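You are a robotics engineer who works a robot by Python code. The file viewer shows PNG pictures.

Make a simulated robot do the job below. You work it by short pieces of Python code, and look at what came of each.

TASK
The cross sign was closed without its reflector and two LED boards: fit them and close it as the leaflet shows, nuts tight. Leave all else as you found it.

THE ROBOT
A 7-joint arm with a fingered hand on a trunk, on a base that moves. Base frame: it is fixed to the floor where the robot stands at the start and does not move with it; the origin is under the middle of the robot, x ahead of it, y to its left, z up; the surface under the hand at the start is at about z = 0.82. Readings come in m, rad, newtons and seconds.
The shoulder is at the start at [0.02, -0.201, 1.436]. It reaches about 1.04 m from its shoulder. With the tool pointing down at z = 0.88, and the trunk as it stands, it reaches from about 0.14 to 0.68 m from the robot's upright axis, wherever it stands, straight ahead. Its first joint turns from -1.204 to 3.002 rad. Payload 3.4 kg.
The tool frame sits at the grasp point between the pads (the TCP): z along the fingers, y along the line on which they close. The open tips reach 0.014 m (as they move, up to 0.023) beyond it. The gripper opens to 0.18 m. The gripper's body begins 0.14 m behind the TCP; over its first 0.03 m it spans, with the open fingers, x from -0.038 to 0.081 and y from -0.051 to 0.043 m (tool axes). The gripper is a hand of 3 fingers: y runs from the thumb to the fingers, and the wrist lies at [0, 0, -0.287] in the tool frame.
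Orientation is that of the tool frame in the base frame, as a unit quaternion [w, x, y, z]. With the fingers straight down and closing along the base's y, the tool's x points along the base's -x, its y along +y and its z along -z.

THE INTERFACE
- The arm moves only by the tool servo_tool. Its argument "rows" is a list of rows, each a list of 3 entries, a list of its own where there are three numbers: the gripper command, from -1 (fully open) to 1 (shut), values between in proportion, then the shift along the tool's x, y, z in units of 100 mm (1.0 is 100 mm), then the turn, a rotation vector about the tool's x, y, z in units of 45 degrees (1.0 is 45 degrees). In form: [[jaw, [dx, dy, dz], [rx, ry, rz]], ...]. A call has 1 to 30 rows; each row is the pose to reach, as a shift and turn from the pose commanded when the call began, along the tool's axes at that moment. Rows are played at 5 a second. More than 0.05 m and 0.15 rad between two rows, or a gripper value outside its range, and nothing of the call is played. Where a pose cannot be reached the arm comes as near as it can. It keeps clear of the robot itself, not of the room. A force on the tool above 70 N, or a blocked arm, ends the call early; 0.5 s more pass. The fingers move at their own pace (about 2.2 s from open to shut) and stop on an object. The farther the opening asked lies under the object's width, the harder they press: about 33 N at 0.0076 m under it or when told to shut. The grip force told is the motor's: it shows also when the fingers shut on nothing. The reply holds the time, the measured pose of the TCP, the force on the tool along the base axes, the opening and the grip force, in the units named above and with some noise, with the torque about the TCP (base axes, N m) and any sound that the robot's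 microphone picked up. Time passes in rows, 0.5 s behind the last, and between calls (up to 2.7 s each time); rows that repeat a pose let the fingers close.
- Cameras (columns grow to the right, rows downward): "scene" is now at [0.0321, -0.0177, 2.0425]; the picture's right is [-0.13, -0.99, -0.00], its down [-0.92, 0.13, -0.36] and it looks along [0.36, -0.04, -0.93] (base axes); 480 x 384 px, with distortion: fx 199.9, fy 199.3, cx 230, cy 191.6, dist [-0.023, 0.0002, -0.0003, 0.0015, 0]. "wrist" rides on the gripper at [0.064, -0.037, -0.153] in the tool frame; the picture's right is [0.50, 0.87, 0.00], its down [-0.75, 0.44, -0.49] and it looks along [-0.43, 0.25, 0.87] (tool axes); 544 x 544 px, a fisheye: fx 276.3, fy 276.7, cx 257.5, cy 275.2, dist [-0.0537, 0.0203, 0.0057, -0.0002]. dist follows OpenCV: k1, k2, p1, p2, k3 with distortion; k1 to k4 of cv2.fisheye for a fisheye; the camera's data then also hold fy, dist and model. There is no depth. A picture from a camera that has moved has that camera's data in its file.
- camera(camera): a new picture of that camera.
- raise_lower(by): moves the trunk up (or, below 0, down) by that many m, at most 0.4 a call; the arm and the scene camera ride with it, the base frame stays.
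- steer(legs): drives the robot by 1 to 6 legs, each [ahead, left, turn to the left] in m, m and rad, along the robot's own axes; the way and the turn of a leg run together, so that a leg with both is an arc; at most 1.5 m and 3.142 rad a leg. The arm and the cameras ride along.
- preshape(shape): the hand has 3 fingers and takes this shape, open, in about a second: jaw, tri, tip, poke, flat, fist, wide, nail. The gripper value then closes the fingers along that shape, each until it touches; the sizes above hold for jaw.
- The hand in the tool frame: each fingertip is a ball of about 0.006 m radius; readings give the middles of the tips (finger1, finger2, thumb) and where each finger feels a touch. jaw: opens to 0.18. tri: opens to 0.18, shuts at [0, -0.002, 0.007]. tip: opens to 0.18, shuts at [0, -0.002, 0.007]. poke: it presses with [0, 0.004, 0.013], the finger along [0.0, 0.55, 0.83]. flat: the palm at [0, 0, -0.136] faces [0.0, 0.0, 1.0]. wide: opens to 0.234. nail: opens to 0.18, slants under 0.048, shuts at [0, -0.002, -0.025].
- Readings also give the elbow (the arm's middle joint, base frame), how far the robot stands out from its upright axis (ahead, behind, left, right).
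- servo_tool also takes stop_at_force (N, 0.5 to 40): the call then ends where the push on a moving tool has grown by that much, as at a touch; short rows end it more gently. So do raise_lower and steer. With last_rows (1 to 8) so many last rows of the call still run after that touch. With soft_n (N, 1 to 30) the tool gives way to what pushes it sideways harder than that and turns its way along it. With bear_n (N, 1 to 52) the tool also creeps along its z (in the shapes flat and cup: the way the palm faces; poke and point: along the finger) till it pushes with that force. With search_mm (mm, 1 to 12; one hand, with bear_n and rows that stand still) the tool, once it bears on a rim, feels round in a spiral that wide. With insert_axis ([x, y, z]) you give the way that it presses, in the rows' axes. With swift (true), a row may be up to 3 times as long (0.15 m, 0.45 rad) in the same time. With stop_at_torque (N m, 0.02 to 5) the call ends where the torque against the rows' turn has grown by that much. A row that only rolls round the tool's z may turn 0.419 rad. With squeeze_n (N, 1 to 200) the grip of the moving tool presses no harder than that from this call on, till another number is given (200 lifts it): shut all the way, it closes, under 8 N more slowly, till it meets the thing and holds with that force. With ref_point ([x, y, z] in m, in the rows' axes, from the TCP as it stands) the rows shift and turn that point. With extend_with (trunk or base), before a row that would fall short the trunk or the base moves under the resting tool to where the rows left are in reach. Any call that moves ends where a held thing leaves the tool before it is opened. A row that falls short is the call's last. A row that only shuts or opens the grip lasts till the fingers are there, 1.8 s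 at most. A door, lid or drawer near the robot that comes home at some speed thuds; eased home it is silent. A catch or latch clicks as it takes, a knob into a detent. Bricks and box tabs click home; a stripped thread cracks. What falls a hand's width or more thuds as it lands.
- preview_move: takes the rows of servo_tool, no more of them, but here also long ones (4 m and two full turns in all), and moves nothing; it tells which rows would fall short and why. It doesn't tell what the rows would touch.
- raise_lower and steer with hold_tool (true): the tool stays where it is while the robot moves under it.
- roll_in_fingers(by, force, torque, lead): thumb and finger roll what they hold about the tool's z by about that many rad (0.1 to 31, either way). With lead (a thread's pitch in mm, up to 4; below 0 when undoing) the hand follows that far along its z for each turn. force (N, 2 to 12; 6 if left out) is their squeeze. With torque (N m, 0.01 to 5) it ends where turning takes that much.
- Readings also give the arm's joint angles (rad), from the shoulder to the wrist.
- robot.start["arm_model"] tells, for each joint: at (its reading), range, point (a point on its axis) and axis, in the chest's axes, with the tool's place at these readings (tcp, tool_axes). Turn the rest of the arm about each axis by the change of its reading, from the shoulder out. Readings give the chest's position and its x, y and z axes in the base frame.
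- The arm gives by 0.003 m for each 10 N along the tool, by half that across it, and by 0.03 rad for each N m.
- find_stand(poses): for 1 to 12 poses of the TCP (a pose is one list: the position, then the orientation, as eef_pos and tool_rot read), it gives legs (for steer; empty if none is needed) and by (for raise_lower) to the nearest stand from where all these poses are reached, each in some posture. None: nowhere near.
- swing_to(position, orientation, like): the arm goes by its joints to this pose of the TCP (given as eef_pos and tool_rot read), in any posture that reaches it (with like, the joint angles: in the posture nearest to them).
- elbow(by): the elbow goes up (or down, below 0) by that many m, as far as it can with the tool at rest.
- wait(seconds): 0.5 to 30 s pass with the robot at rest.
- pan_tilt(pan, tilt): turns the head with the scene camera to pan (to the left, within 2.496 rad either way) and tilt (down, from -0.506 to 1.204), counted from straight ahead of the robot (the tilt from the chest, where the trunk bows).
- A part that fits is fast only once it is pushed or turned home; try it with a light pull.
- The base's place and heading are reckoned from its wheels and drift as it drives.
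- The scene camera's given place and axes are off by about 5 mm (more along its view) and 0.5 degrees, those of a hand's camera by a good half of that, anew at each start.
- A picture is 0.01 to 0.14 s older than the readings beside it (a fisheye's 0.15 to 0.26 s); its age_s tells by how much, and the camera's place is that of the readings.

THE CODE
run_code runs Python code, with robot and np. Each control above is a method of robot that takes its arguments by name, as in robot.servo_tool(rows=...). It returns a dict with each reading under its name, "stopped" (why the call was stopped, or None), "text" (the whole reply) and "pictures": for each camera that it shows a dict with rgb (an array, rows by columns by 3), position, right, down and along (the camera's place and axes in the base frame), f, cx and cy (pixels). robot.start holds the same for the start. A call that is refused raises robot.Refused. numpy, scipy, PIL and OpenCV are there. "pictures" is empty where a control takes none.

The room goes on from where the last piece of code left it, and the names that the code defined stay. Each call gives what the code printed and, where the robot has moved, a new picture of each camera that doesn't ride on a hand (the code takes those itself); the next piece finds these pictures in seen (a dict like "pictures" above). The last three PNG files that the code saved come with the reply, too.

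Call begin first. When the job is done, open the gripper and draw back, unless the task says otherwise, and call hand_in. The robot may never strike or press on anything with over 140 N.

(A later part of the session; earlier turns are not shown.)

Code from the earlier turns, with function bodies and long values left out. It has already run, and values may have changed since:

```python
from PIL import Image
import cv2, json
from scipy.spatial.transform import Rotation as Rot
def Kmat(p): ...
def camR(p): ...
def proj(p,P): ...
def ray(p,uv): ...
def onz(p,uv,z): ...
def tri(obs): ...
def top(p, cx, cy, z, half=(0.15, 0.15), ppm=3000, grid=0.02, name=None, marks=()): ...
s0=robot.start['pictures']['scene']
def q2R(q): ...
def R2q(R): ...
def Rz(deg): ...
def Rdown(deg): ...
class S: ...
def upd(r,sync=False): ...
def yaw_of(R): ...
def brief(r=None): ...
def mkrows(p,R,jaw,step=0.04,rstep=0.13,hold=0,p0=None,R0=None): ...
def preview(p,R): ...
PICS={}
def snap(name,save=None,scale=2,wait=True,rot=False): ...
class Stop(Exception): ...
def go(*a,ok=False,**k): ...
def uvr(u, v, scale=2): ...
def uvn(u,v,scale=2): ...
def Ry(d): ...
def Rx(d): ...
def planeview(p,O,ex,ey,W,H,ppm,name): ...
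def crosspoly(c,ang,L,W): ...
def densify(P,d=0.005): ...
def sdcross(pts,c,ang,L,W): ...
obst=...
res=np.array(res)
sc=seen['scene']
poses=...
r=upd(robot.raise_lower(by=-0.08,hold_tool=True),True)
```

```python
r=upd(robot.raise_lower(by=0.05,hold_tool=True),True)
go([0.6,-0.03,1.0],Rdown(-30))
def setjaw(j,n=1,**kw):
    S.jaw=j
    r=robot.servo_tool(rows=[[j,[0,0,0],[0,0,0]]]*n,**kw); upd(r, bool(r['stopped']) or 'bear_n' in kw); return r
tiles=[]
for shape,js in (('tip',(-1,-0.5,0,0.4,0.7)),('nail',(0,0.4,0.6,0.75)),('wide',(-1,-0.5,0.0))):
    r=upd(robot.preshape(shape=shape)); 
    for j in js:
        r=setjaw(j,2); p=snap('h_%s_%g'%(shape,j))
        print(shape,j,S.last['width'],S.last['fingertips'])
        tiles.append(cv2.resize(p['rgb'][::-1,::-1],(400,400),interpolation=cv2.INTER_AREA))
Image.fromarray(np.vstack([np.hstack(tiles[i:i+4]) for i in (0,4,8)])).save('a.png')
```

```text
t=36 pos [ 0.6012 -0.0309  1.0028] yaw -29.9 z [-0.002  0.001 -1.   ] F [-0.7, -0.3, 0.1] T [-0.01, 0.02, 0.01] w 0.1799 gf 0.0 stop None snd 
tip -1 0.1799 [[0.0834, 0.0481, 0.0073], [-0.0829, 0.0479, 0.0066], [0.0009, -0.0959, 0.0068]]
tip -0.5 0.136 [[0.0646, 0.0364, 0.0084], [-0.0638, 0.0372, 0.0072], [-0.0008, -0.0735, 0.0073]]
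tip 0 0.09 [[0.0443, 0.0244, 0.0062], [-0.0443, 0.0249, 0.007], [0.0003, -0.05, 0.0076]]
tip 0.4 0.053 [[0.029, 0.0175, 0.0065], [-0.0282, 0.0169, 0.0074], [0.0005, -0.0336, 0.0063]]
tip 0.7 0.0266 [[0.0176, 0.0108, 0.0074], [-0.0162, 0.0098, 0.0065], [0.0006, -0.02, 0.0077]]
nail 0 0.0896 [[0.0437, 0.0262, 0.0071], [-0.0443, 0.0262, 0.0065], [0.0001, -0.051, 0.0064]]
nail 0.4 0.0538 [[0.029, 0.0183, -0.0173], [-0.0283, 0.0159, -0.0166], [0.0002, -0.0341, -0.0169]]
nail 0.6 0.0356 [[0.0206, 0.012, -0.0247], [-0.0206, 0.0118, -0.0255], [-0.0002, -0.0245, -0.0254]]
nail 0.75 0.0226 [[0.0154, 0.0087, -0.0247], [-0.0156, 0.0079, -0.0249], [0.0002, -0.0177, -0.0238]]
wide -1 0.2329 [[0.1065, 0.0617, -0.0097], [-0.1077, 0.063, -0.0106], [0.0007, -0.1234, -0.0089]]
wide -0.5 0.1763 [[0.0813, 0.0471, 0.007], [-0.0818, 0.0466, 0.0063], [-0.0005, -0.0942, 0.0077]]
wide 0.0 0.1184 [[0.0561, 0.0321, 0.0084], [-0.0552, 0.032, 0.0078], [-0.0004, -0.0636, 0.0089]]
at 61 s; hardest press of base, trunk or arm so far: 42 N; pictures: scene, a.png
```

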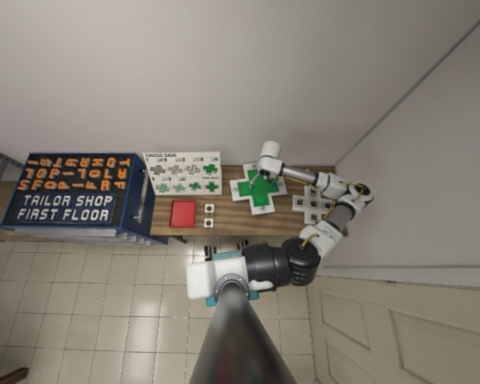

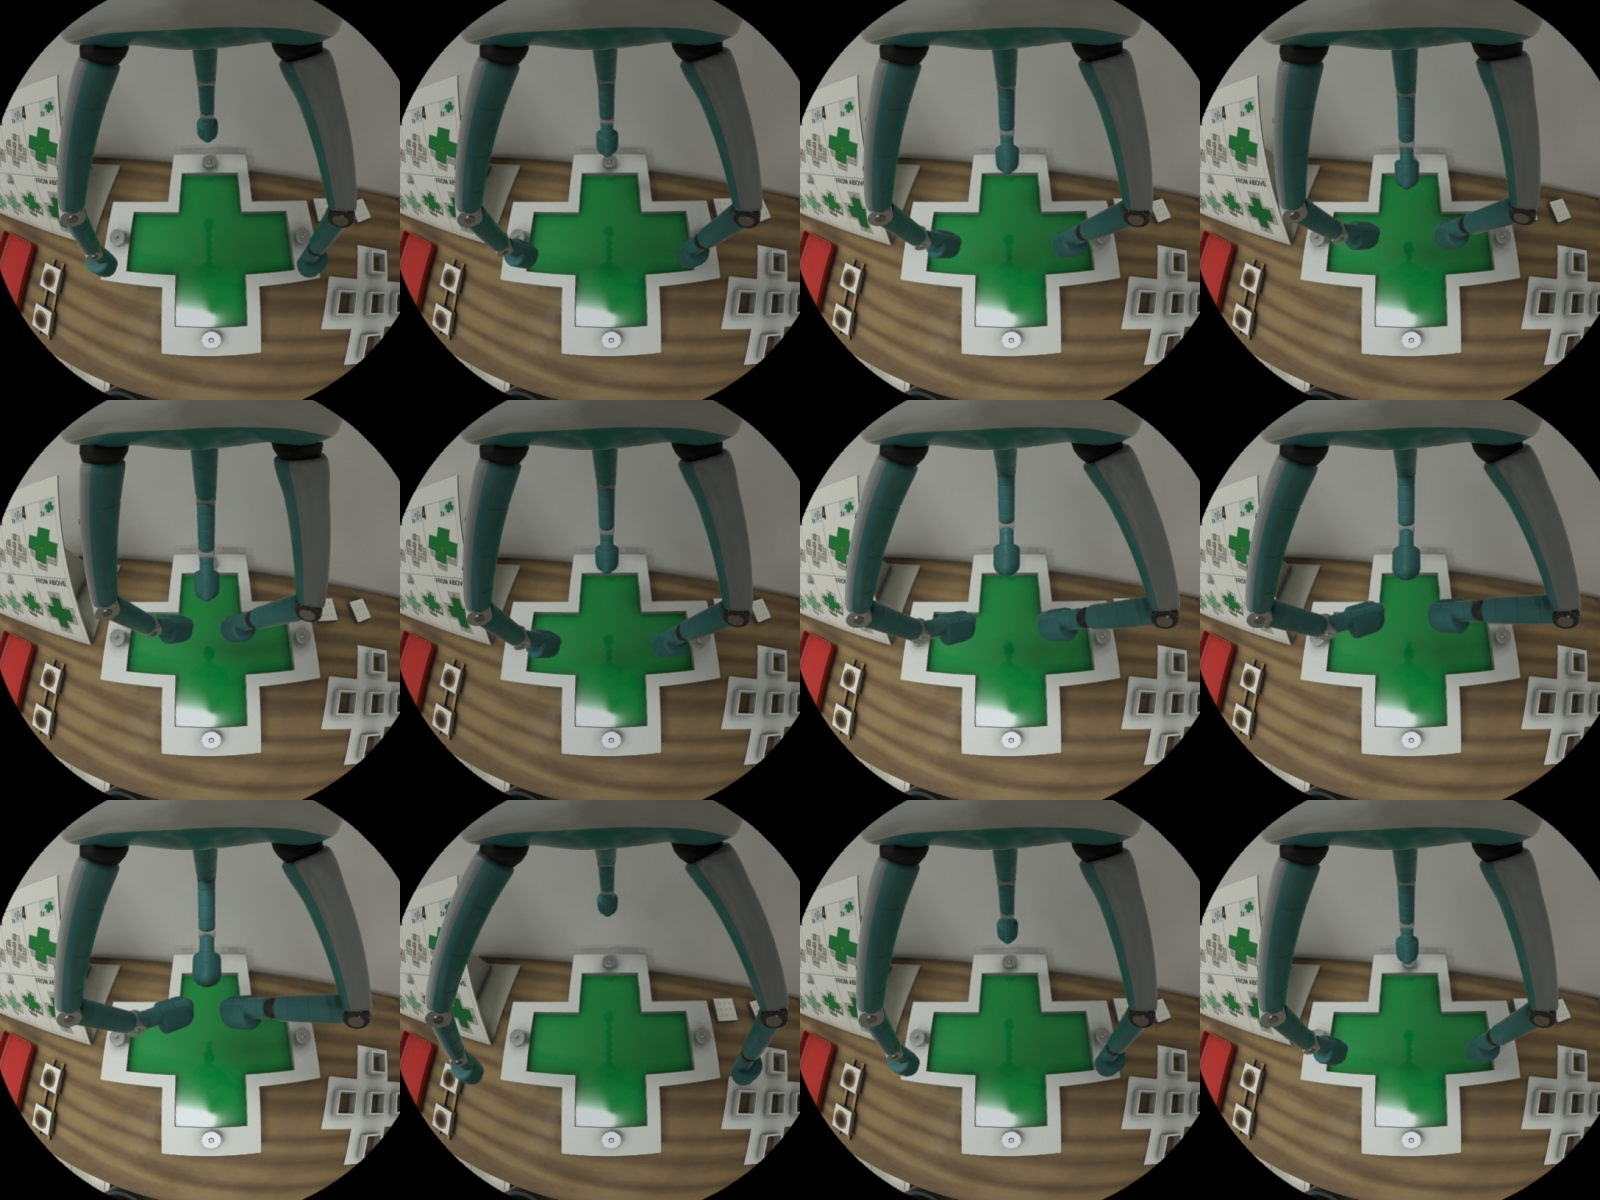

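```python
def fingerview(p,ang=-90,ppm=2600):
    er=p['R']@np.array([np.cos(np.radians(ang)),np.sin(np.radians(ang)),0]); ez=p['R'][:,2]
    rs=-0.01+np.arange(int(0.15*ppm))/ppm; zs=-0.14+np.arange(int(0.17*ppm))/ppm
    U,V=np.meshgrid(rs,zs); pts=p['eef']+U.reshape(-1,1)*er+V.reshape(-1,1)*ez
    uv=proj(p,pts).astype(np.float32)
    im=np.ascontiguousarray(cv2.remap(p['rgb'],uv[:,0].reshape(U.shape),uv[:,1].reshape(U.shape),cv2.INTER_CUBIC))
    for r_ in np.arange(0,0.14,0.02): cv2.line(im,(int((r_+0.01)*ppm),0),(int((r_+0.01)*ppm),2000),(255,255,0),1); cv2.putText(im,'%d'%round(r_*1000),(int((r_+0.01)*ppm)+2,12),0,0.4,(255,255,0),1)
    for z_ in np.arange(-0.12,0.03,0.02): cv2.line(im,(0,int((z_+0.14)*ppm)),(2000,int((z_+0.14)*ppm)),(255,255,0),1); cv2.putText(im,'%d'%round(z_*1000),(0,int((z_+0.14)*ppm)-2),0,0.4,(255,255,0),1)
    t=p['tips'][2 if ang==-90 else 0]; cv2.circle(im,(int((np.hypot(t[0],t[1])+0.01)*ppm),int((t[2]+0.14)*ppm)),int(0.006*ppm),(255,0,0),1)
    return im
ks=['h_tip_-1','h_tip_0','h_tip_0.4','h_tip_0.7','h_nail_0.4','h_nail_0.75','h_wide_-1','h_wide_0.0']
t=[fingerview(PICS[k]) for k in ks]
Image.fromarray(np.vstack([np.hstack(t[:4]),np.hstack(t[4:])])).save('a.png')
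Image.fromarray(PICS['h_tip_0.7']['rgb']).rotate(180).resize((1088,1088),Image.LANCZOS).save('b.png')
```

```text
Traceback (most recent call last):
  File "code17", line 13, in <module>
    t=[fingerview(PICS[k]) for k in ks]
                  ~~~~^^^
KeyError: 'h_wide_0.0'
at 61 s; hardest press of base, trunk or arm so far: 42 N; pictures: none, as the robot has not moved
```

```python
ks[-1]='h_wide_0'
t=[fingerview(PICS[k]) for k in ks]
Image.fromarray(np.vstack([np.hstack(t[:4]),np.hstack(t[4:])])).save('a.png')
Image.fromarray(PICS['h_tip_0.7']['rgb']).rotate(180).resize((1088,1088),Image.LANCZOS).save('b.png')
```

```text
at 61 s; hardest press of base, trunk or arm so far: 42 N; pictures: a.png, b.png
```

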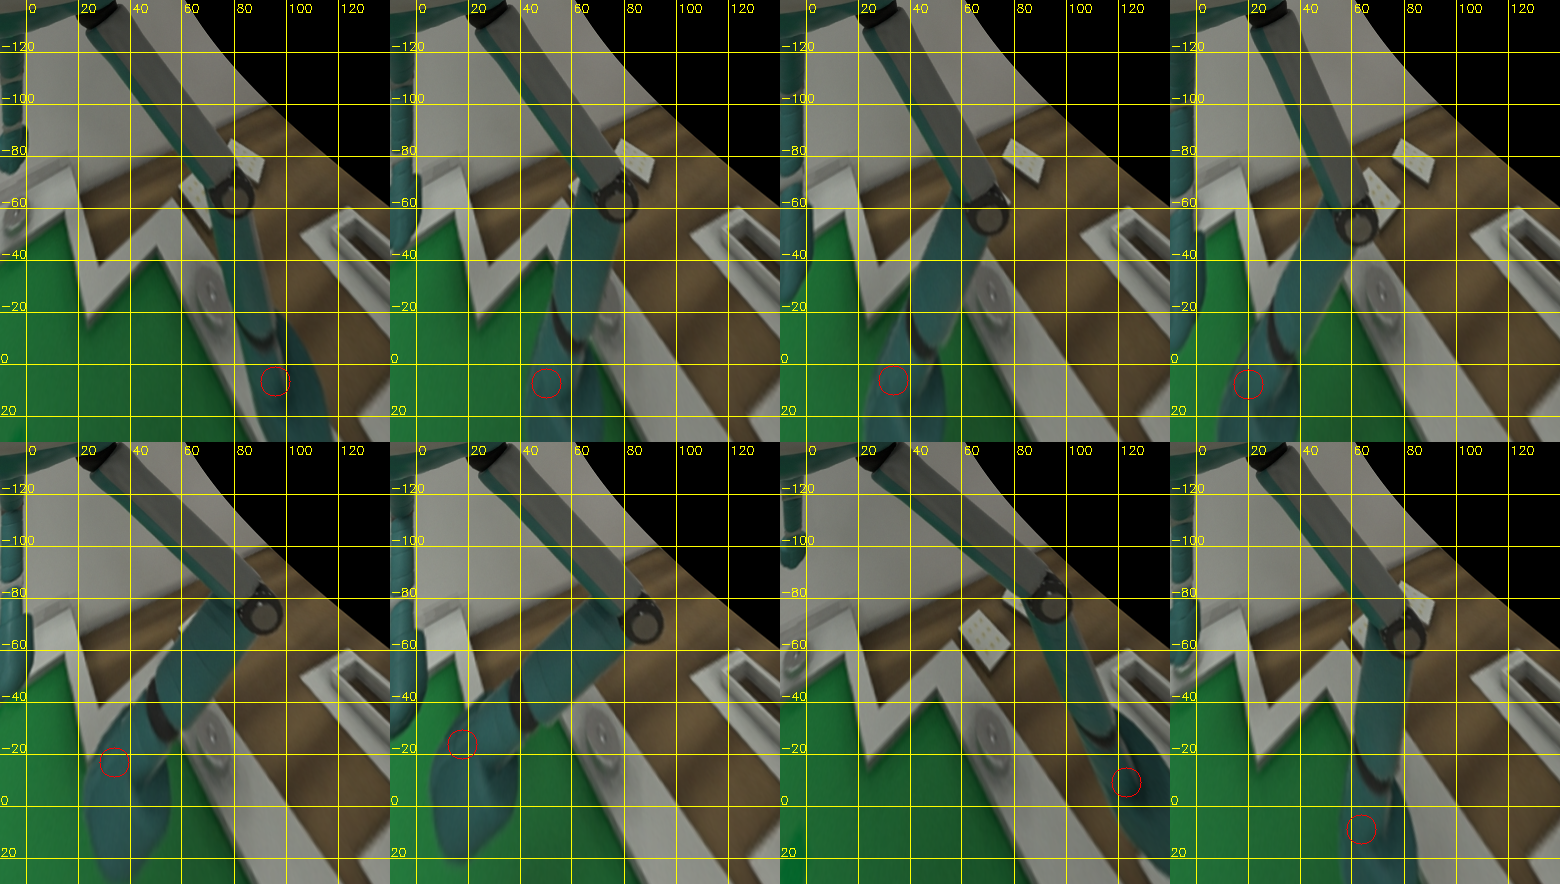

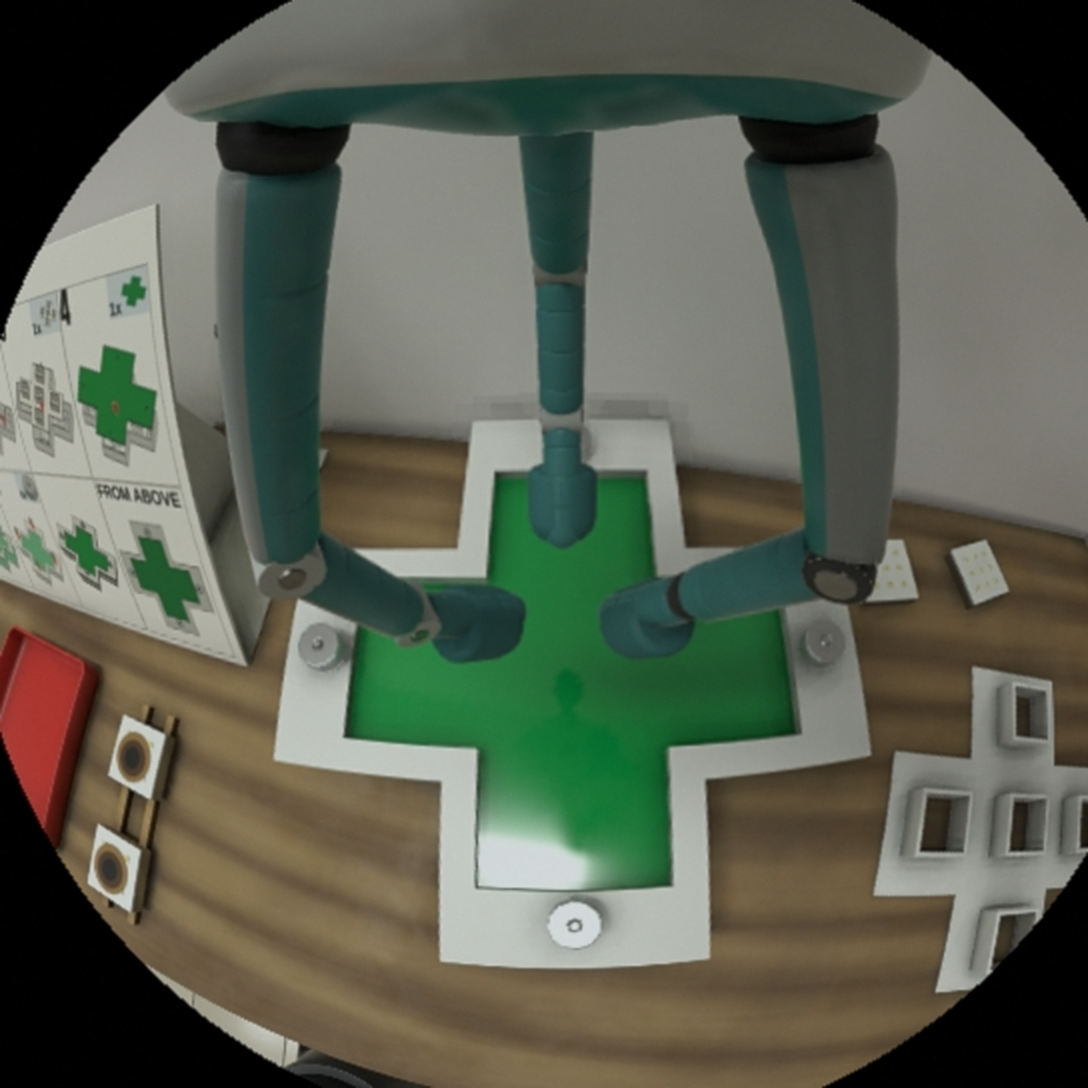

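```python
upd(robot.preshape(shape='tip')); setjaw(-1,1)
views=[([0.60,-0.03,0.96],-30),([0.58,0.03,1.0],-90),([0.58,-0.03,0.97],-150),([0.6,-0.08,1.03],-90),([0.56,-0.09,0.96],0),([0.6,-0.03,0.98],60),([0.58,-0.03,1.0],120),([0.62,0.02,1.05],30)]
for i,(p,yw) in enumerate(views):
    rows=mkrows(p,Rdown(yw),-1,0.1,0.3); t=robot.preview_move(rows=rows)['text']
    if not t.startswith('every row'): print(i,t); continue
    go(p,Rdown(yw),hold=2); snap('cal%d'%i); print(S.last['joint angles'],S.last['robot x, y, heading'],S.last['chest position'])
ks=[k for k in PICS if k.startswith('cal')]
t=[top(PICS[k],0.608,-0.029,0.876,half=(0.2,0.2),ppm=1000,grid=0.05) for k in ks]
while len(t)<8:t.append(t[0]*0)
Image.fromarray(np.vstack([np.hstack(t[:4]),np.hstack(t[4:])])).save('a.png')
```

```text
t=63 pos [ 0.5993 -0.0299  0.962 ] yaw -29.9 z [-0.002  0.001 -1.   ] F [0.9, 0.5, -0.2] T [0.03, 0.02, 0.02] w 0.1801 gf 0.0 stop None snd 
[0.937, 1.004, -1.286, 2.155, 1.148, -1.539, 0.065] [0.1403, 0.2112, 0.006] [0.1442, 0.2029, 1.4078]
t=66 pos [0.5792 0.0296 1.0012] yaw -90.3 z [-0.    -0.006 -1.   ] F [0.3, 0.8, 0.4] T [0.01, -0.03, -0.03] w 0.1801 gf 0.1 stop None snd 
[0.916, 0.89, -1.183, 2.262, 1.168, -1.717, 1.269] [0.1403, 0.2112, 0.006] [0.1447, 0.202, 1.4052]
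t=68 pos [ 0.5804 -0.0307  0.9715] yaw -150.2 z [ 0.001  0.002 -1.   ] F [0.0, 0.4, 0.1] T [-0.02, -0.02, -0.01] w 0.1801 gf 0.0 stop None snd 
[0.75, 0.997, -1.065, 2.225, 1.107, -1.649, 2.152] [0.1402, 0.2112, 0.006] [0.1439, 0.202, 1.4069]
t=71 pos [ 0.5993 -0.0815  1.0309] yaw -90.0 z [-0.001  0.001 -1.   ] F [-0.4, -0.2, -0.1] T [0.01, -0.01, 0.03] w 0.1801 gf 0.0 stop None snd 
[0.925, 1.114, -1.073, 2.206, 1.293, -1.655, 1.016] [0.1402, 0.2112, 0.006] [0.1431, 0.2033, 1.4057]
t=75 pos [ 0.56   -0.089   0.9605] yaw -0.1 z [-0.002  0.    -1.   ] F [0.1, 0.0, 0.6] T [0.02, 0.0, 0.02] w 0.1801 gf 0.1 stop None snd 
[0.834, 1.189, -1.218, 2.25, 1.15, -1.478, -0.532] [0.1402, 0.2112, 0.006] [0.1428, 0.2031, 1.4057]
t=78 pos [ 0.599  -0.0307  0.9825] yaw 59.8 z [-0.001  0.002 -1.   ] F [0.3, -0.5, -0.5] T [0.0, 0.03, -0.01] w 0.1801 gf 0.1 stop None snd 
[0.995, 1.019, -1.295, 2.183, 1.199, -1.557, -1.487] [0.1403, 0.2112, 0.006] [0.1432, 0.2037, 1.4057]
t=81 pos [ 0.5806 -0.0287  1.0008] yaw 120.2 z [ 0. -0. -1.] F [-0.1, 0.4, -0.7] T [-0.03, -0.01, 0.01] w 0.1801 gf 0.1 stop None snd 
[1.082, 1.073, -1.368, 2.265, 1.243, -1.545, -2.489] [0.1402, 0.2112, 0.006] [0.1432, 0.2036, 1.4055]
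t=84 pos [0.6204 0.019  1.0503] yaw 30.0 z [ 0.  0. -1.] F [0.2, 0.0, 0.8] T [-0.02, -0.03, 0.01] w 0.1801 gf 0.0 stop None snd 
[1.11, 0.894, -1.223, 2.18, 1.321, -1.716, -0.876] [0.1403, 0.2112, 0.006] [0.1451, 0.2027, 1.4054]
at 85 s; hardest press of base, trunk or arm so far: 42 N; pictures: scene, a.png
```

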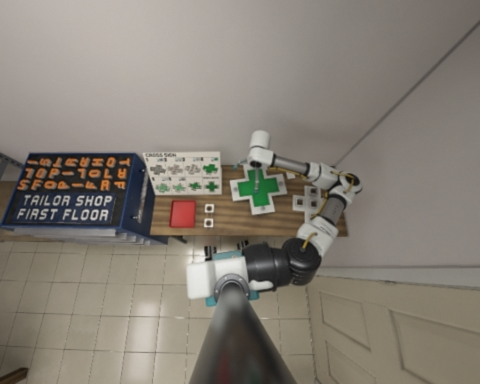

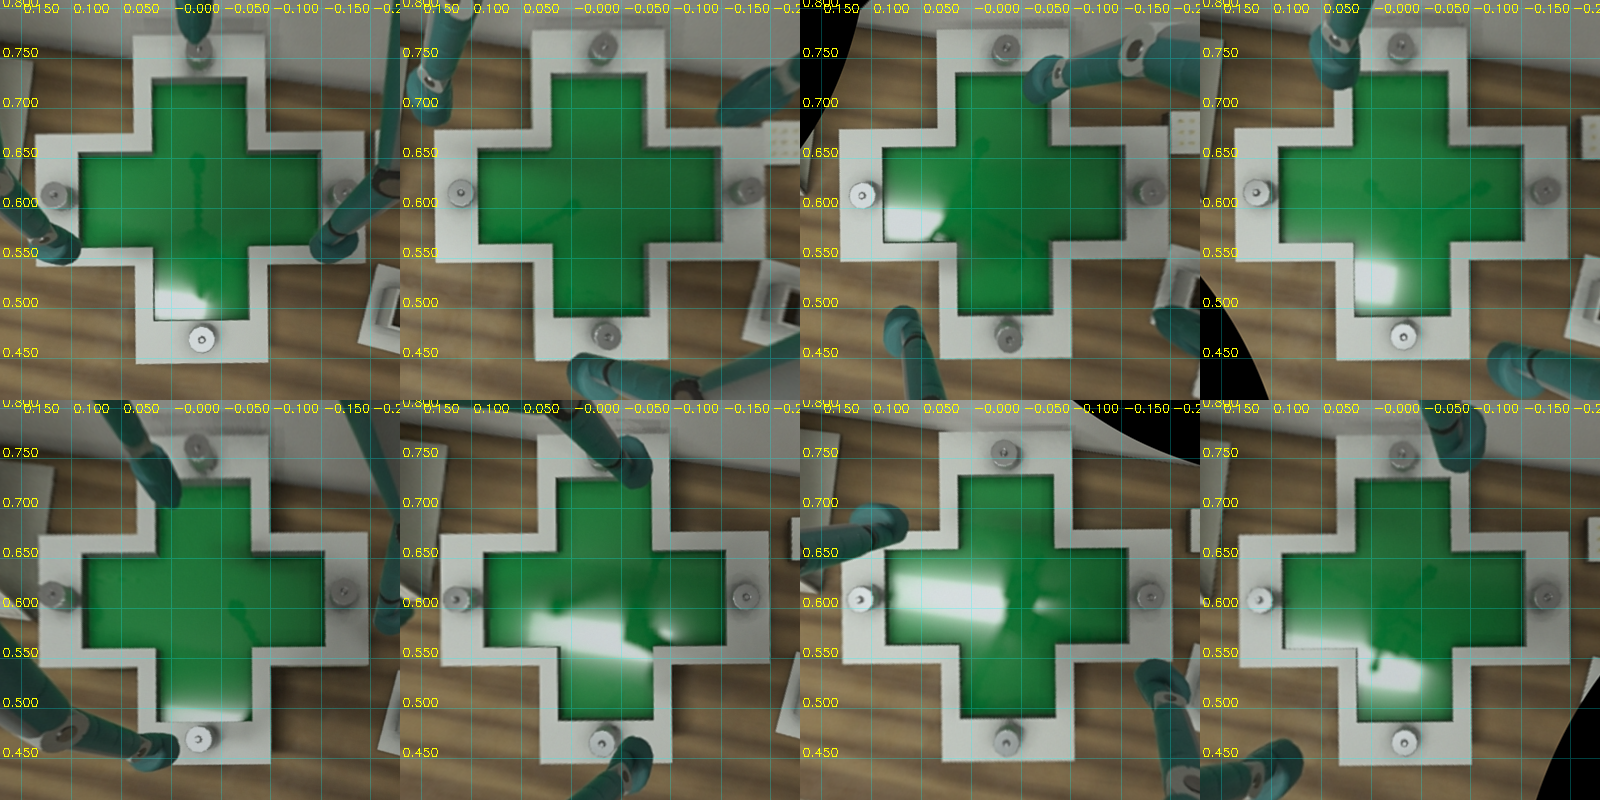

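```python
from scipy.optimize import least_squares
from scipy.ndimage import map_coordinates, gaussian_filter1d
CAL=np.zeros(6)
def corr(p,cal=None):
    cal=CAL if cal is None else cal
    q=dict(p); raw=p.get('raw',p); q['raw']=raw
    C=camR(raw)  # rows: cam axes
    q['position']=raw['position']+C.T@cal[:3]
    C2=Rot.from_rotvec(cal[3:]).as_matrix()@C
    q['right'],q['down'],q['along']=C2
    return q
def samp(img,uv): return map_coordinates(img,[uv[...,1].ravel(),uv[...,0].ravel()],order=1,mode='nearest').reshape(uv.shape[:-1])
def fingermask(p):
    a=p['rgb'].astype(float); R_,G_,B_=a[...,0],a[...,1],a[...,2]
    m=((G_-R_)>12)&((B_-R_)>10)&((G_-B_)<0.45*(G_-R_))
    m=cv2.morphologyEx(m.astype(np.uint8),cv2.MORPH_OPEN,np.ones((3,3),np.uint8))
    m|=(a.sum(2)<12).astype(np.uint8)
    return cv2.dilate(m,np.ones((9,9),np.uint8)).astype(float)
def edgepts(p,poly,z,sign,rng=0.005,d=0.006,margin=0.005,chan=lambda a:a[...,0],thr=12):
    # poly CCW; sign=+1: bright inside; returns edge index, uv
    img=chan(p['rgb'].astype(float)); fm=fingermask(p); out=[]
    ts=np.arange(-rng,rng+1e-9,0.0002)
    for i in range(len(poly)):
        a,b=poly[i],poly[(i+1)%len(poly)]; l=np.linalg.norm(b-a); e=(b-a)/l; nn=np.array([e[1],-e[0]])
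        for s in np.arange(margin,l-margin+1e-9,d):
            pts=a+e*s+ts[:,None]*nn*sign
            zz=z(pts) if callable(z) else np.full(len(ts),z)
            uv=proj(p,np.c_[pts,zz])
            if uv.min()<2 or uv.max()>541 or samp(fm,uv).max()>0: continue
            v=sum(samp(img,proj(p,np.c_[pts+e*o,zz])) for o in (-0.001,0,0.001))/3
            g=-gaussian_filter1d(v,2.5,order=1,mode='nearest')/0.2
            k=g.argmax()
            if k<2 or k>len(ts)-3 or g[k]<thr: continue
            dk=0.5*(g[k-1]-g[k+1])/(g[k-1]-2*g[k]+g[k+1])
            out.append((i,uv[k]+dk*(uv[k+1]-uv[k-1])/2))
    return out
def edgeres(p,poly,z,E):
    if not E: return np.zeros(0)
    idx=np.array([e[0] for e in E]); uv=np.array([e[1] for e in E]); X=onz(p,uv,z)[:,:2]
    a=poly[idx];b=poly[(idx+1)%len(poly)];e=(b-a);e/=np.linalg.norm(e,axis=1,keepdims=True)
    return (X-a)[:,0]*e[:,1]-(X-a)[:,1]*e[:,0]
ks=[k for k in PICS if k.startswith('cal')]
x=np.array([0.611,-0.032,0.876,0.4,0.33,0.132,0.243,0.096]+[0]*6,float)
for it,rng in enumerate((0.008,0.005,0.003,0.003)):
    Es=[]
    for k in ks:
        p=corr(PICS[k],x[8:])
        Es.append((edgepts(p,crosspoly(x[:2],x[3],x[4],x[5]),x[2],1,rng),edgepts(p,crosspoly(x[:2],x[3],x[6],x[7]),x[2],-1,rng)))
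    def f(x):
        o=[]
        for k,(E1,E2) in zip(ks,Es):
            p=corr(PICS[k],x[8:]); o+=[edgeres(p,crosspoly(x[:2],x[3],x[4],x[5]),x[2],E1),edgeres(p,crosspoly(x[:2],x[3],x[6],x[7]),x[2],E2)]
        return np.r_[np.concatenate(o)*1000,x[8:11]/0.003,x[11:]/0.005]
    s=least_squares(f,x,loss='cauchy',f_scale=0.5,x_scale=[1e-3]*3+[0.3]+[1e-3]*7+[3e-3]*3);x=s.x
    print(np.round(x,4),len(s.fun),np.median(np.abs(s.fun)))
CAL=x[8:].copy(); XF=x[:8].copy()
for k,(E1,E2) in zip(ks,Es):
    p=corr(PICS[k])
    g=lambda y:np.r_[edgeres(p,crosspoly(y[:2],y[3],x[4],x[5]),y[2],E1),edgeres(p,crosspoly(y[:2],y[3],x[6],x[7]),y[2],E2)]*1000
    s=least_squares(g,x[:4],loss='cauchy',f_scale=0.5,x_scale=[1e-3]*3+[0.3]); print(k,np.round(s.x,4),np.median(np.abs(s.fun)).round(2))
```

```text
[ 6.118e-01 -3.270e-02  8.729e-01  7.729e-01  3.353e-01  1.348e-01
  2.479e-01  9.750e-02 -3.200e-03 -4.000e-04 -8.000e-04  4.300e-03
 -2.100e-03  4.000e-03] 2404 0.3453435389264656
[ 6.118e-01 -3.270e-02  8.730e-01  7.758e-01  3.353e-01  1.348e-01
  2.480e-01  9.760e-02 -3.100e-03 -4.000e-04 -1.000e-03  4.500e-03
 -2.000e-03  4.100e-03] 2473 0.3424996360879278
[ 6.118e-01 -3.270e-02  8.730e-01  7.777e-01  3.353e-01  1.348e-01
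  2.480e-01  9.760e-02 -3.100e-03 -4.000e-04 -1.000e-03  4.500e-03
 -2.000e-03  4.100e-03] 2486 0.3408792238155338
[ 6.118e-01 -3.270e-02  8.730e-01  7.777e-01  3.353e-01  1.348e-01
  2.480e-01  9.760e-02 -3.100e-03 -4.000e-04 -1.000e-03  4.500e-03
 -2.000e-03  4.100e-03] 2486 0.34081931951625444
cal0 [ 0.6111 -0.0322  0.8728  0.8561] 0.2
cal1 [ 0.6119 -0.0325  0.8735  0.7939] 0.11
cal2 [ 0.6113 -0.0333  0.8725  0.8531] 0.12
cal3 [ 0.6121 -0.0326  0.8742  0.7493] 0.11
cal4 [ 0.6114 -0.0331  0.8733  0.7178] 0.14
cal5 [ 0.6122 -0.032   0.8722  0.783 ] 0.14
cal6 [ 0.6119 -0.0326  0.8727  0.7408] 0.1
cal7 [ 0.6116 -0.0336  0.8719  0.8003] 0.1
at 85 s; hardest press of base, trunk or arm so far: 42 N; pictures: none, as the robot has not moved
```

```python
for k in list(PICS): PICS[k]=corr(PICS[k])
_snap=snap
def snap(name,*a,**k):
    p=corr(_snap(name,*a,**k)); PICS[name]=p; return p
SC=XF[:2].copy(); SY=XF[3]
def sg(a,b,z=None,c=None,yaw=None):
    v=(SC if c is None else np.asarray(c)[:2])+Rz(SY if yaw is None else yaw)[:2,:2]@np.array([a,b]); return v if z is None else np.r_[v,z]
rows_=[]
for (a,b) in ((0.142,0),(0,0.142),(-0.142,0),(0,-0.142)):
    c=sg(a,b)
    rows_.append(np.hstack([top(PICS[k],c[0],c[1],0.885,half=(0.02,0.02),ppm=5000,grid=0,marks=[c]) for k in ks]))
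Image.fromarray(np.vstack(rows_)).save('a.png')
```

```text
at 85 s; hardest press of base, trunk or arm so far: 42 N; pictures: a.png
```

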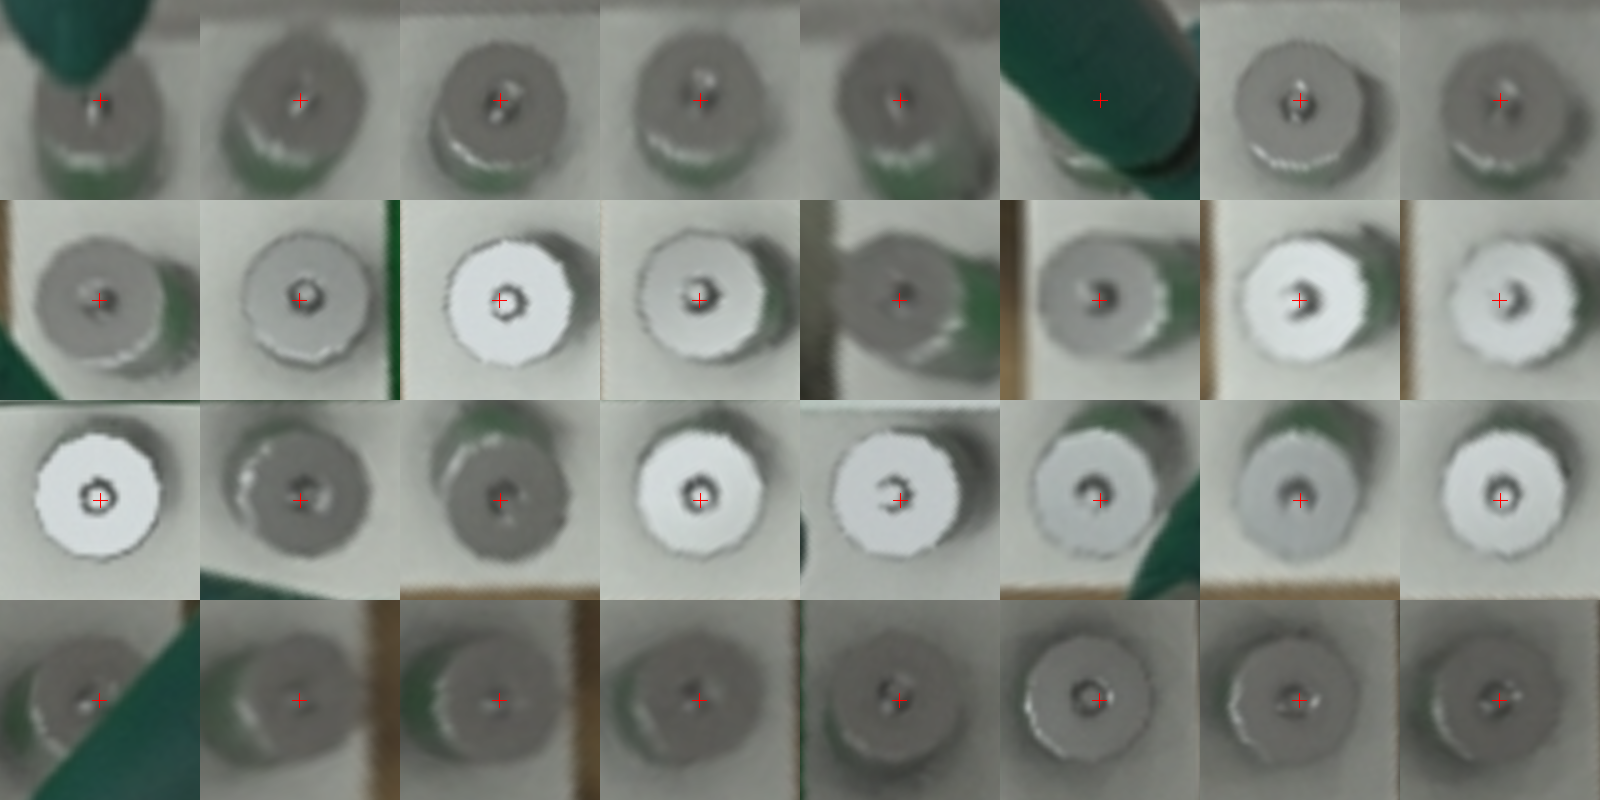

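```python
upd(robot.raise_lower(by=0.03,hold_tool=True),True)
go([0.53,0.15,1.02],Rdown(-60))
R=Rz(-60)@Ry(-45)@Rdown(-30)
preview([0.50,0.2,0.95],R)
go([0.50,0.2,0.95],R,hold=2)
snap('side1','a.png',rot=True)
print(S.last['elbow'],PICS['side1']['position'])
go([0.5,0.25,1.0],Rdown(-30))
preview([0.5,0.3,0.93],Rdown(30))
```

```text
t=90 pos [0.5312 0.1517 1.0187] yaw -60.3 z [ 0.  0. -1.] F [-0.6, 0.1, 0.1] T [-0.01, 0.02, -0.02] w 0.1801 gf 0.0 stop None snd 
every row is in reach
fingertips at the last pose, as now bent (base frame): [[0.56, 0.268, 0.91], [0.538, 0.136, 1.012], [0.415, 0.185, 0.91]]
t=92 pos [0.5019 0.2025 0.95  ] yaw -99.8 z [ 0.349 -0.619 -0.704] F [-0.8, 0.6, 1.0] T [-0.01, 0.02, 0.0] w 0.1801 gf 0.1 stop None snd 
[0.5147, 0.0608, 1.2911] [0.41975382 0.34056661 1.00579354]
t=95 pos [0.5019 0.2509 0.9998] yaw -30.3 z [ 0.002  0.001 -1.   ] F [0.5, 0.0, -0.2] T [-0.03, -0.01, 0.01] w 0.1801 gf 0.1 stop None snd 
every row is in reach
fingertips at the last pose, as now bent (base frame): [[0.405, 0.301, 0.922], [0.551, 0.384, 0.921], [0.55, 0.217, 0.922]]
at 95 s; hardest press of base, trunk or arm so far: 42 N; pictures: scene, a.png
```

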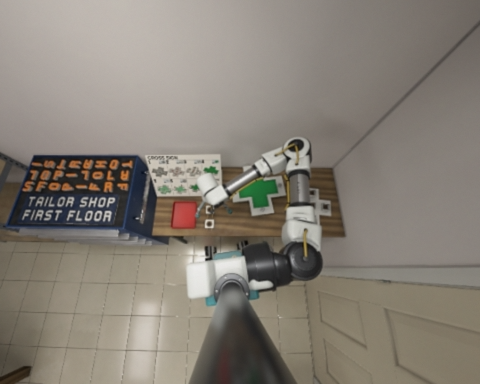

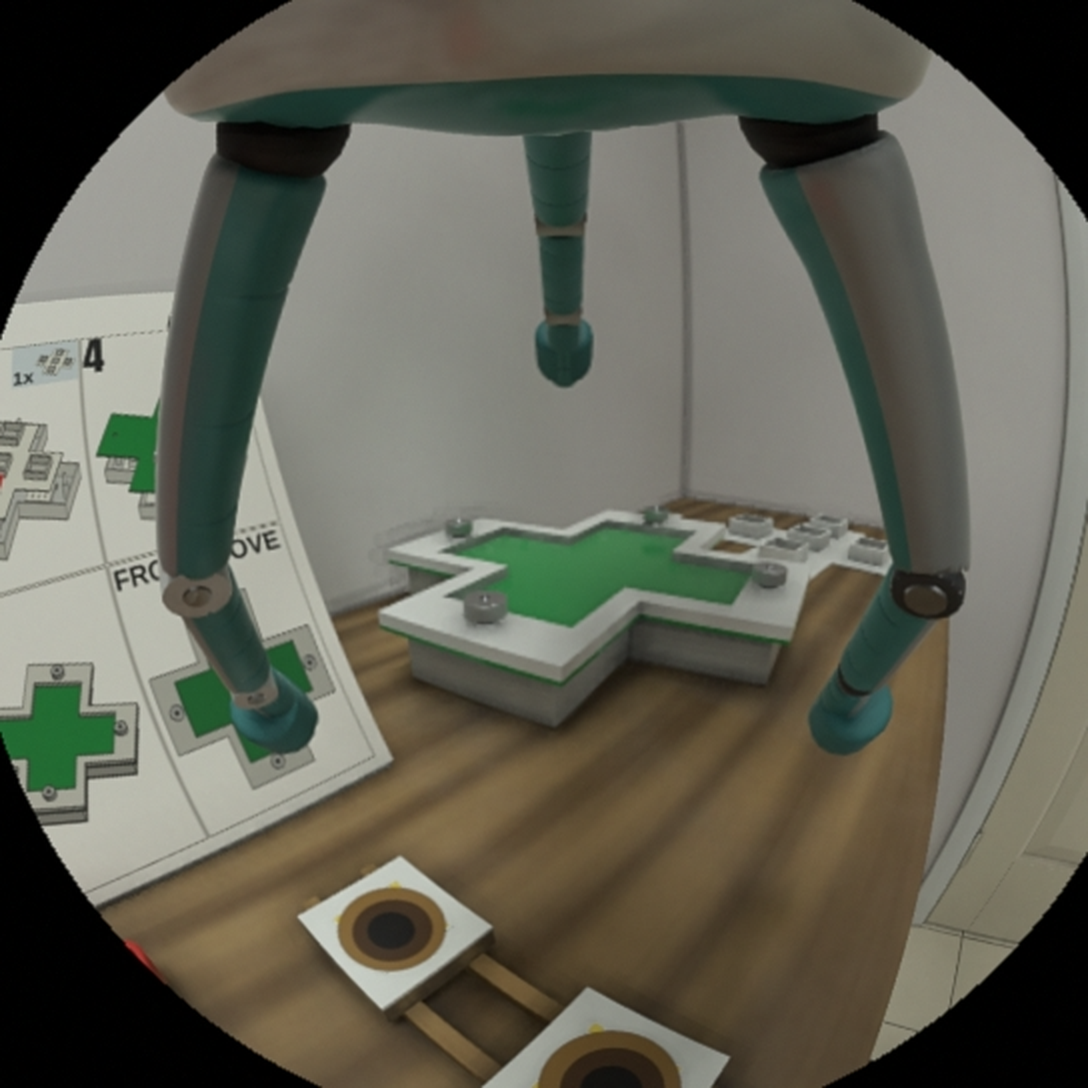

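```python
def vview(p,a,b,z0,z1,ppm=6000,name=None):
    a=np.asarray(a)[:2];b=np.asarray(b)[:2];l=np.linalg.norm(b-a);e=np.r_[(b-a)/l,0]
    U,V=np.meshgrid(np.arange(int(l*ppm))/ppm,z1-np.arange(int((z1-z0)*ppm))/ppm)
    pts=np.r_[a,0]+U.reshape(-1,1)*e+V.reshape(-1,1)*np.array([0,0,1.])
    uv=proj(p,pts).astype(np.float32)
    im=np.ascontiguousarray(cv2.remap(p['rgb'],uv[:,0].reshape(U.shape),uv[:,1].reshape(U.shape),cv2.INTER_CUBIC))
    for z in np.arange(np.ceil(z0*200)/200,z1,0.005):
        v=int((z1-z)*ppm); cv2.line(im,(50,v),(90,v),(255,255,0),1);cv2.line(im,(im.shape[1]//2,v),(im.shape[1]//2+20,v),(255,255,0),1); cv2.putText(im,'%.3f'%z,(0,v+4),0,0.45,(255,255,0),1)
    if name: Image.fromarray(im).save(name)
    return im
P=PICS['side1']
vview(P,sg(0.1,0.1676),sg(-0.1,0.1676),0.83,0.89,name='a.png')
print(onz(P,[uvr(556,727),uvr(412,676),uvr(630,662),uvr(767,685)],0.82)[:,:2]-SC)
go([0.5,0.33,0.94],Rdown(30),hold=1);snap('tray1','b.png',rot=True)
go([0.5,0.45,0.94],Rdown(-30),hold=1);snap('tray2','c.png',rot=True)
print(S.last['joint angles'],S.last['elbow'])
```

```text
[[-0.05378358  0.14835516]
 [ 0.05956134  0.15136086]
 [-0.05745539  0.05360329]
 [-0.15549093  0.04385924]]
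t=98 pos [0.5018 0.3308 0.9397] yaw 29.8 z [-0.002 -0.007 -1.   ] F [0.1, -0.1, 0.2] T [-0.01, 0.0, -0.03] w 0.1801 gf 0.0 stop None snd 
t=101 pos [0.503  0.4508 0.9391] yaw -30.1 z [-0.001 -0.004 -1.   ] F [-1.3, 0.4, -0.2] T [-0.04, 0.01, -0.01] w 0.1801 gf 0.0 stop None snd 
[1.344, -0.168, -1.939, 1.667, 1.307, -1.279, 0.871] [0.5208, 0.1032, 1.3384]
at 102 s; hardest press of base, trunk or arm so far: 42 N; pictures: scene, a.png, b.png, c.png
```

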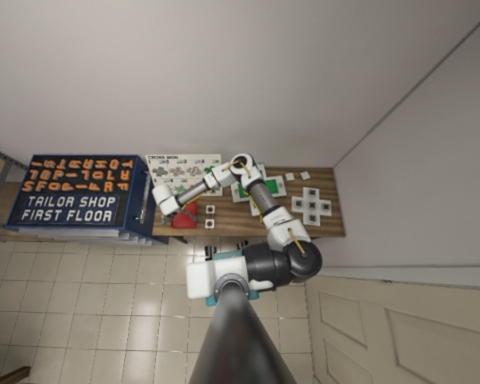

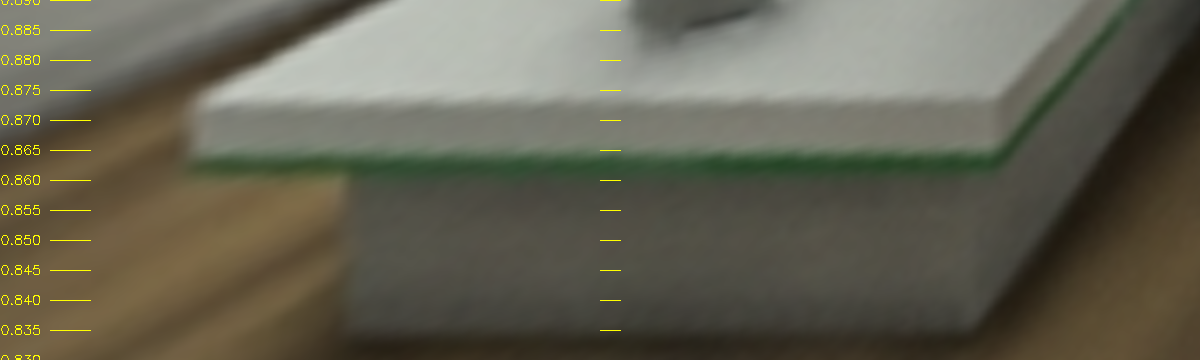

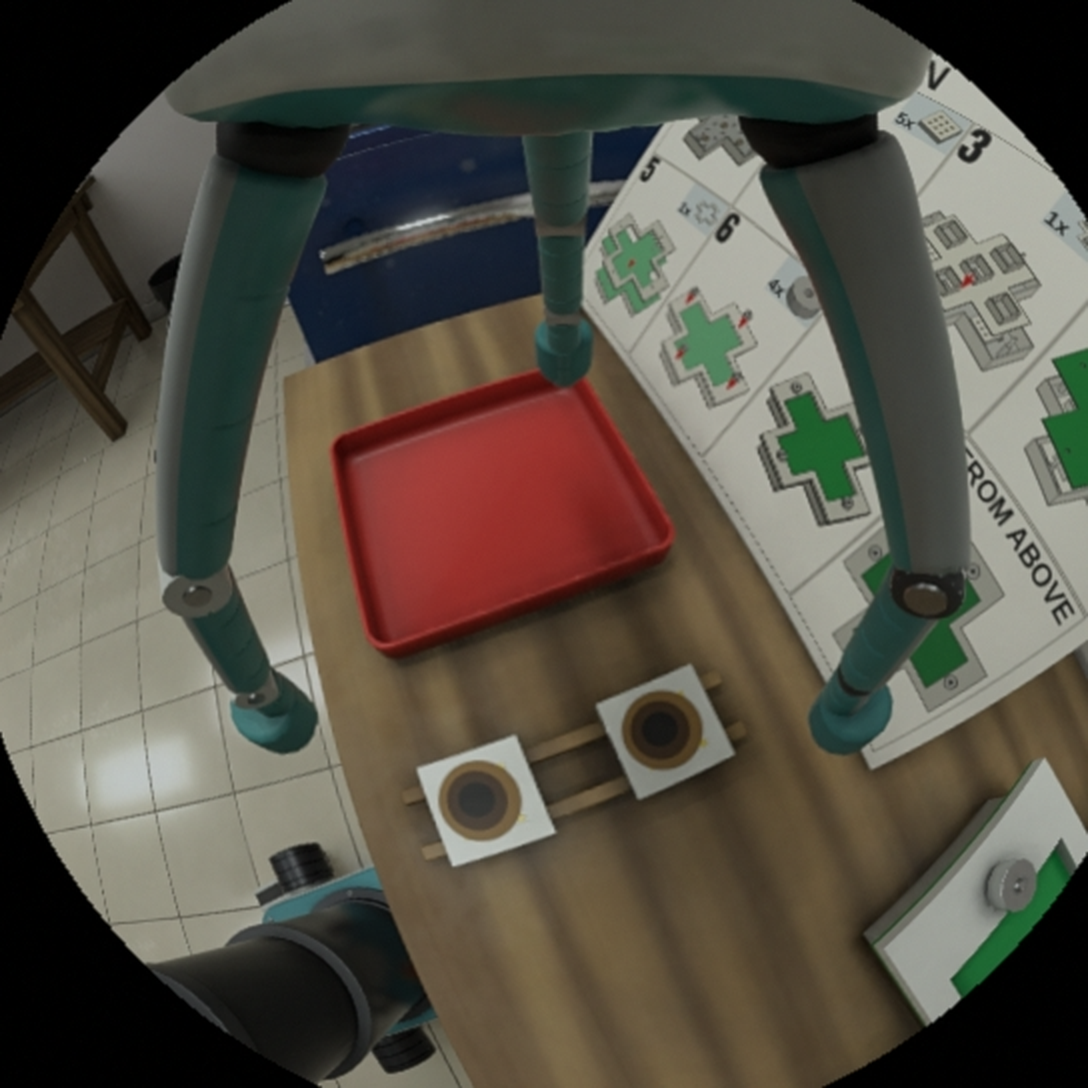

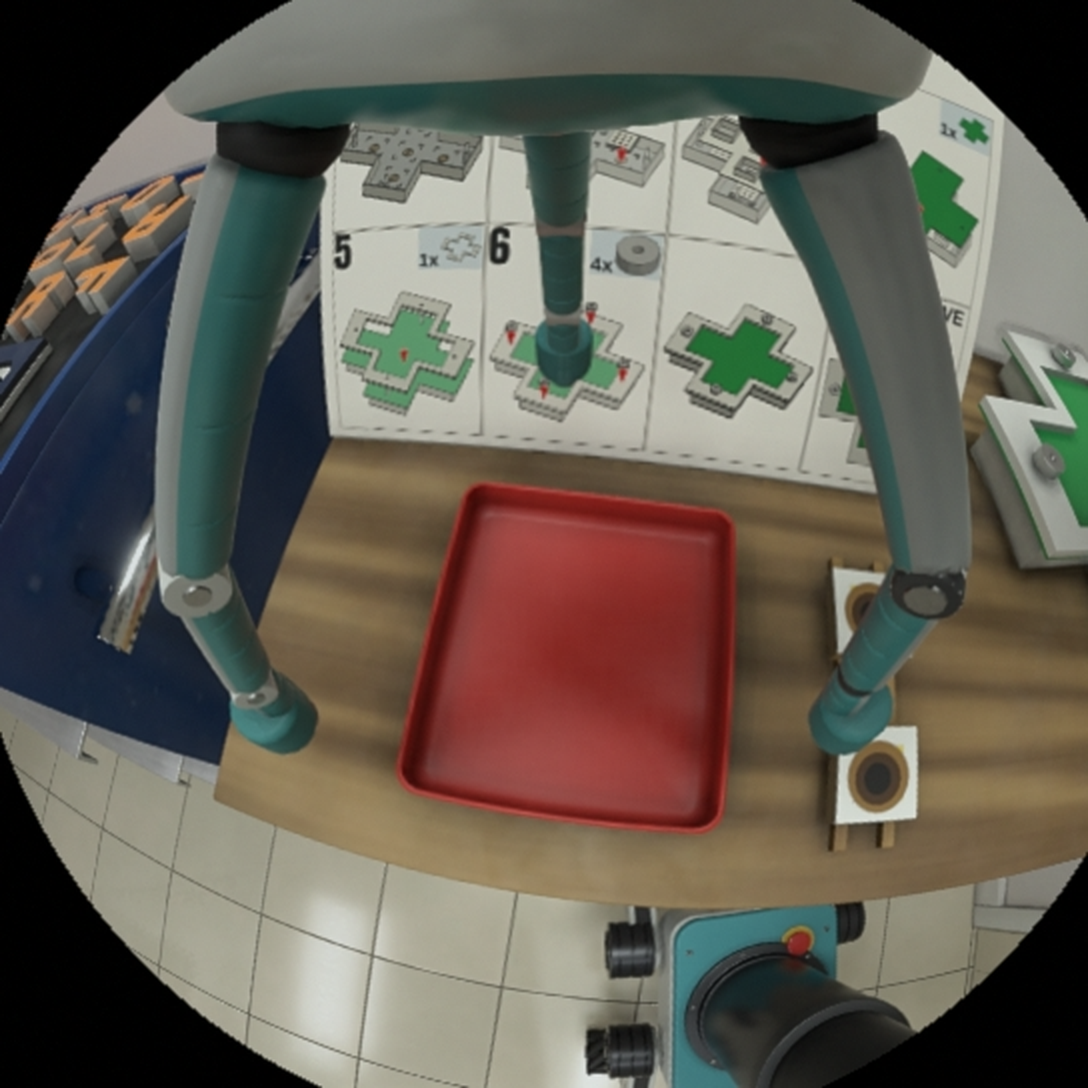

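```python
T1,T2,P=PICS['tray1'],PICS['tray2'],PICS['side1']
def tr(name,*obs):
    X,e=tri([(p,uvr(*uv)) for p,uv in obs]); print(name,np.round(X,4),e); return X
tr('tray NL',(T1,(336,440)),(T2,(404,786)))
tr('tray NR',(T1,(379,647)),(T2,(716,826)))
tr('tray FR',(T1,(671,537)),(T2,(730,513)))
tr('burnt near NL',(T1,(417,768)),(T2,(835,823)))
tr('burnt near NR',(T1,(451,866)),(T2,(917,818)))
tr('burnt near FR',(T1,(556,832)),(T2,(917,727)),(P,(589,988)))
tr('burnt far FL',(T1,(692,664)),(T2,(833,568)),(P,(298,916)))
tr('table NL',(T1,(284,378)),(T2,(214,798)))
tr('leaf L',(T1,(583,310)),(T2,(331,436)))
tr('leaf R',(T1,(871,769)),(P,(393,762)))
tr('handle',(T1,(321,253)),(T2,(122,651)))
go([0.52,0.2,1.0],Rdown(-30))
go([0.55,-0.1,1.0],Rdown(-30))
print(S.last['joint angles'],S.last['elbow'],S.last['stands out'])
go([0.55,-0.25,0.95],Rdown(-30),hold=1);snap('r1','a.png',rot=True)
print(S.last['joint angles'],S.last['elbow'],S.last['stands out'])
```

```text
tray NL [0.4414 0.5236 0.8453] [array([ 0.8, -0.6]), array([0.2, 1.3])]
tray NR [0.423  0.3834 0.843 ] [array([ 0.1, -0.1]), array([0. , 0.2])]
tray FR [0.5822 0.3628 0.8476] [array([-0.8,  0.9]), array([-0.2, -1.1])]
burnt near NL [0.4152 0.3209 0.8392] [array([-0.5,  0.3]), array([-0.2, -0.5])]
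burnt near NR [0.4081 0.2719 0.8414] [array([-0.5,  0.4]), array([-0.2, -0.5])]
burnt near FR [0.4572 0.2647 0.8394] [array([ 0.2, -0.3]), array([ 0.2, -0.7]), array([1.4, 0.9])]
burnt far FL [0.5541 0.3016 0.8381] [array([ 0.1, -0.3]), array([ 0.2, -0.3]), array([0.5, 0.6])]
table NL [0.415  0.6459 0.8207] [array([-0.2,  0.2]), array([-0. , -0.4])]
leaf L [0.6987 0.6432 0.7698] [array([-1.5,  2.6]), array([-0.9, -3.5])]
leaf R [0.6119 0.1955 0.8209] [array([ 0.1, -0.5]), array([0.5, 0.1])]
handle [0.4755 0.6539 0.9086] [array([ 1.5, -1.5]), array([0.4, 3.3])]
t=104 pos [0.5214 0.2009 0.9989] yaw -30.1 z [-0.001 -0.004 -1.   ] F [-0.5, -0.7, 0.1] T [-0.01, 0.0, 0.02] w 0.1801 gf 0.0 stop None snd 
t=106 pos [ 0.5509 -0.1018  1.0017] yaw -30.1 z [-0.001 -0.002 -1.   ] F [1.1, 0.0, 0.2] T [0.01, 0.02, -0.01] w 0.1801 gf 0.0 stop None snd 
[1.663, 1.22, -2.15, 2.285, 1.251, -1.192, 0.075] [0.3204, -0.3428, 1.4349] [0.514, 0.289, 0.269, 0.639]
t=108 pos [ 0.5468 -0.2508  0.9501] yaw -30.1 z [-0.001 -0.002 -1.   ] F [-0.1, 1.0, 0.4] T [-0.02, 0.03, -0.03] w 0.1801 gf 0.0 stop None snd 
[1.574, 1.412, -2.145, 2.042, 1.278, -1.075, -0.335] [0.2533, -0.3646, 1.4212] [0.51, 0.29, 0.269, 0.66]
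at 108 s; hardest press of base, trunk or arm so far: 42 N; pictures: scene, a.png
```

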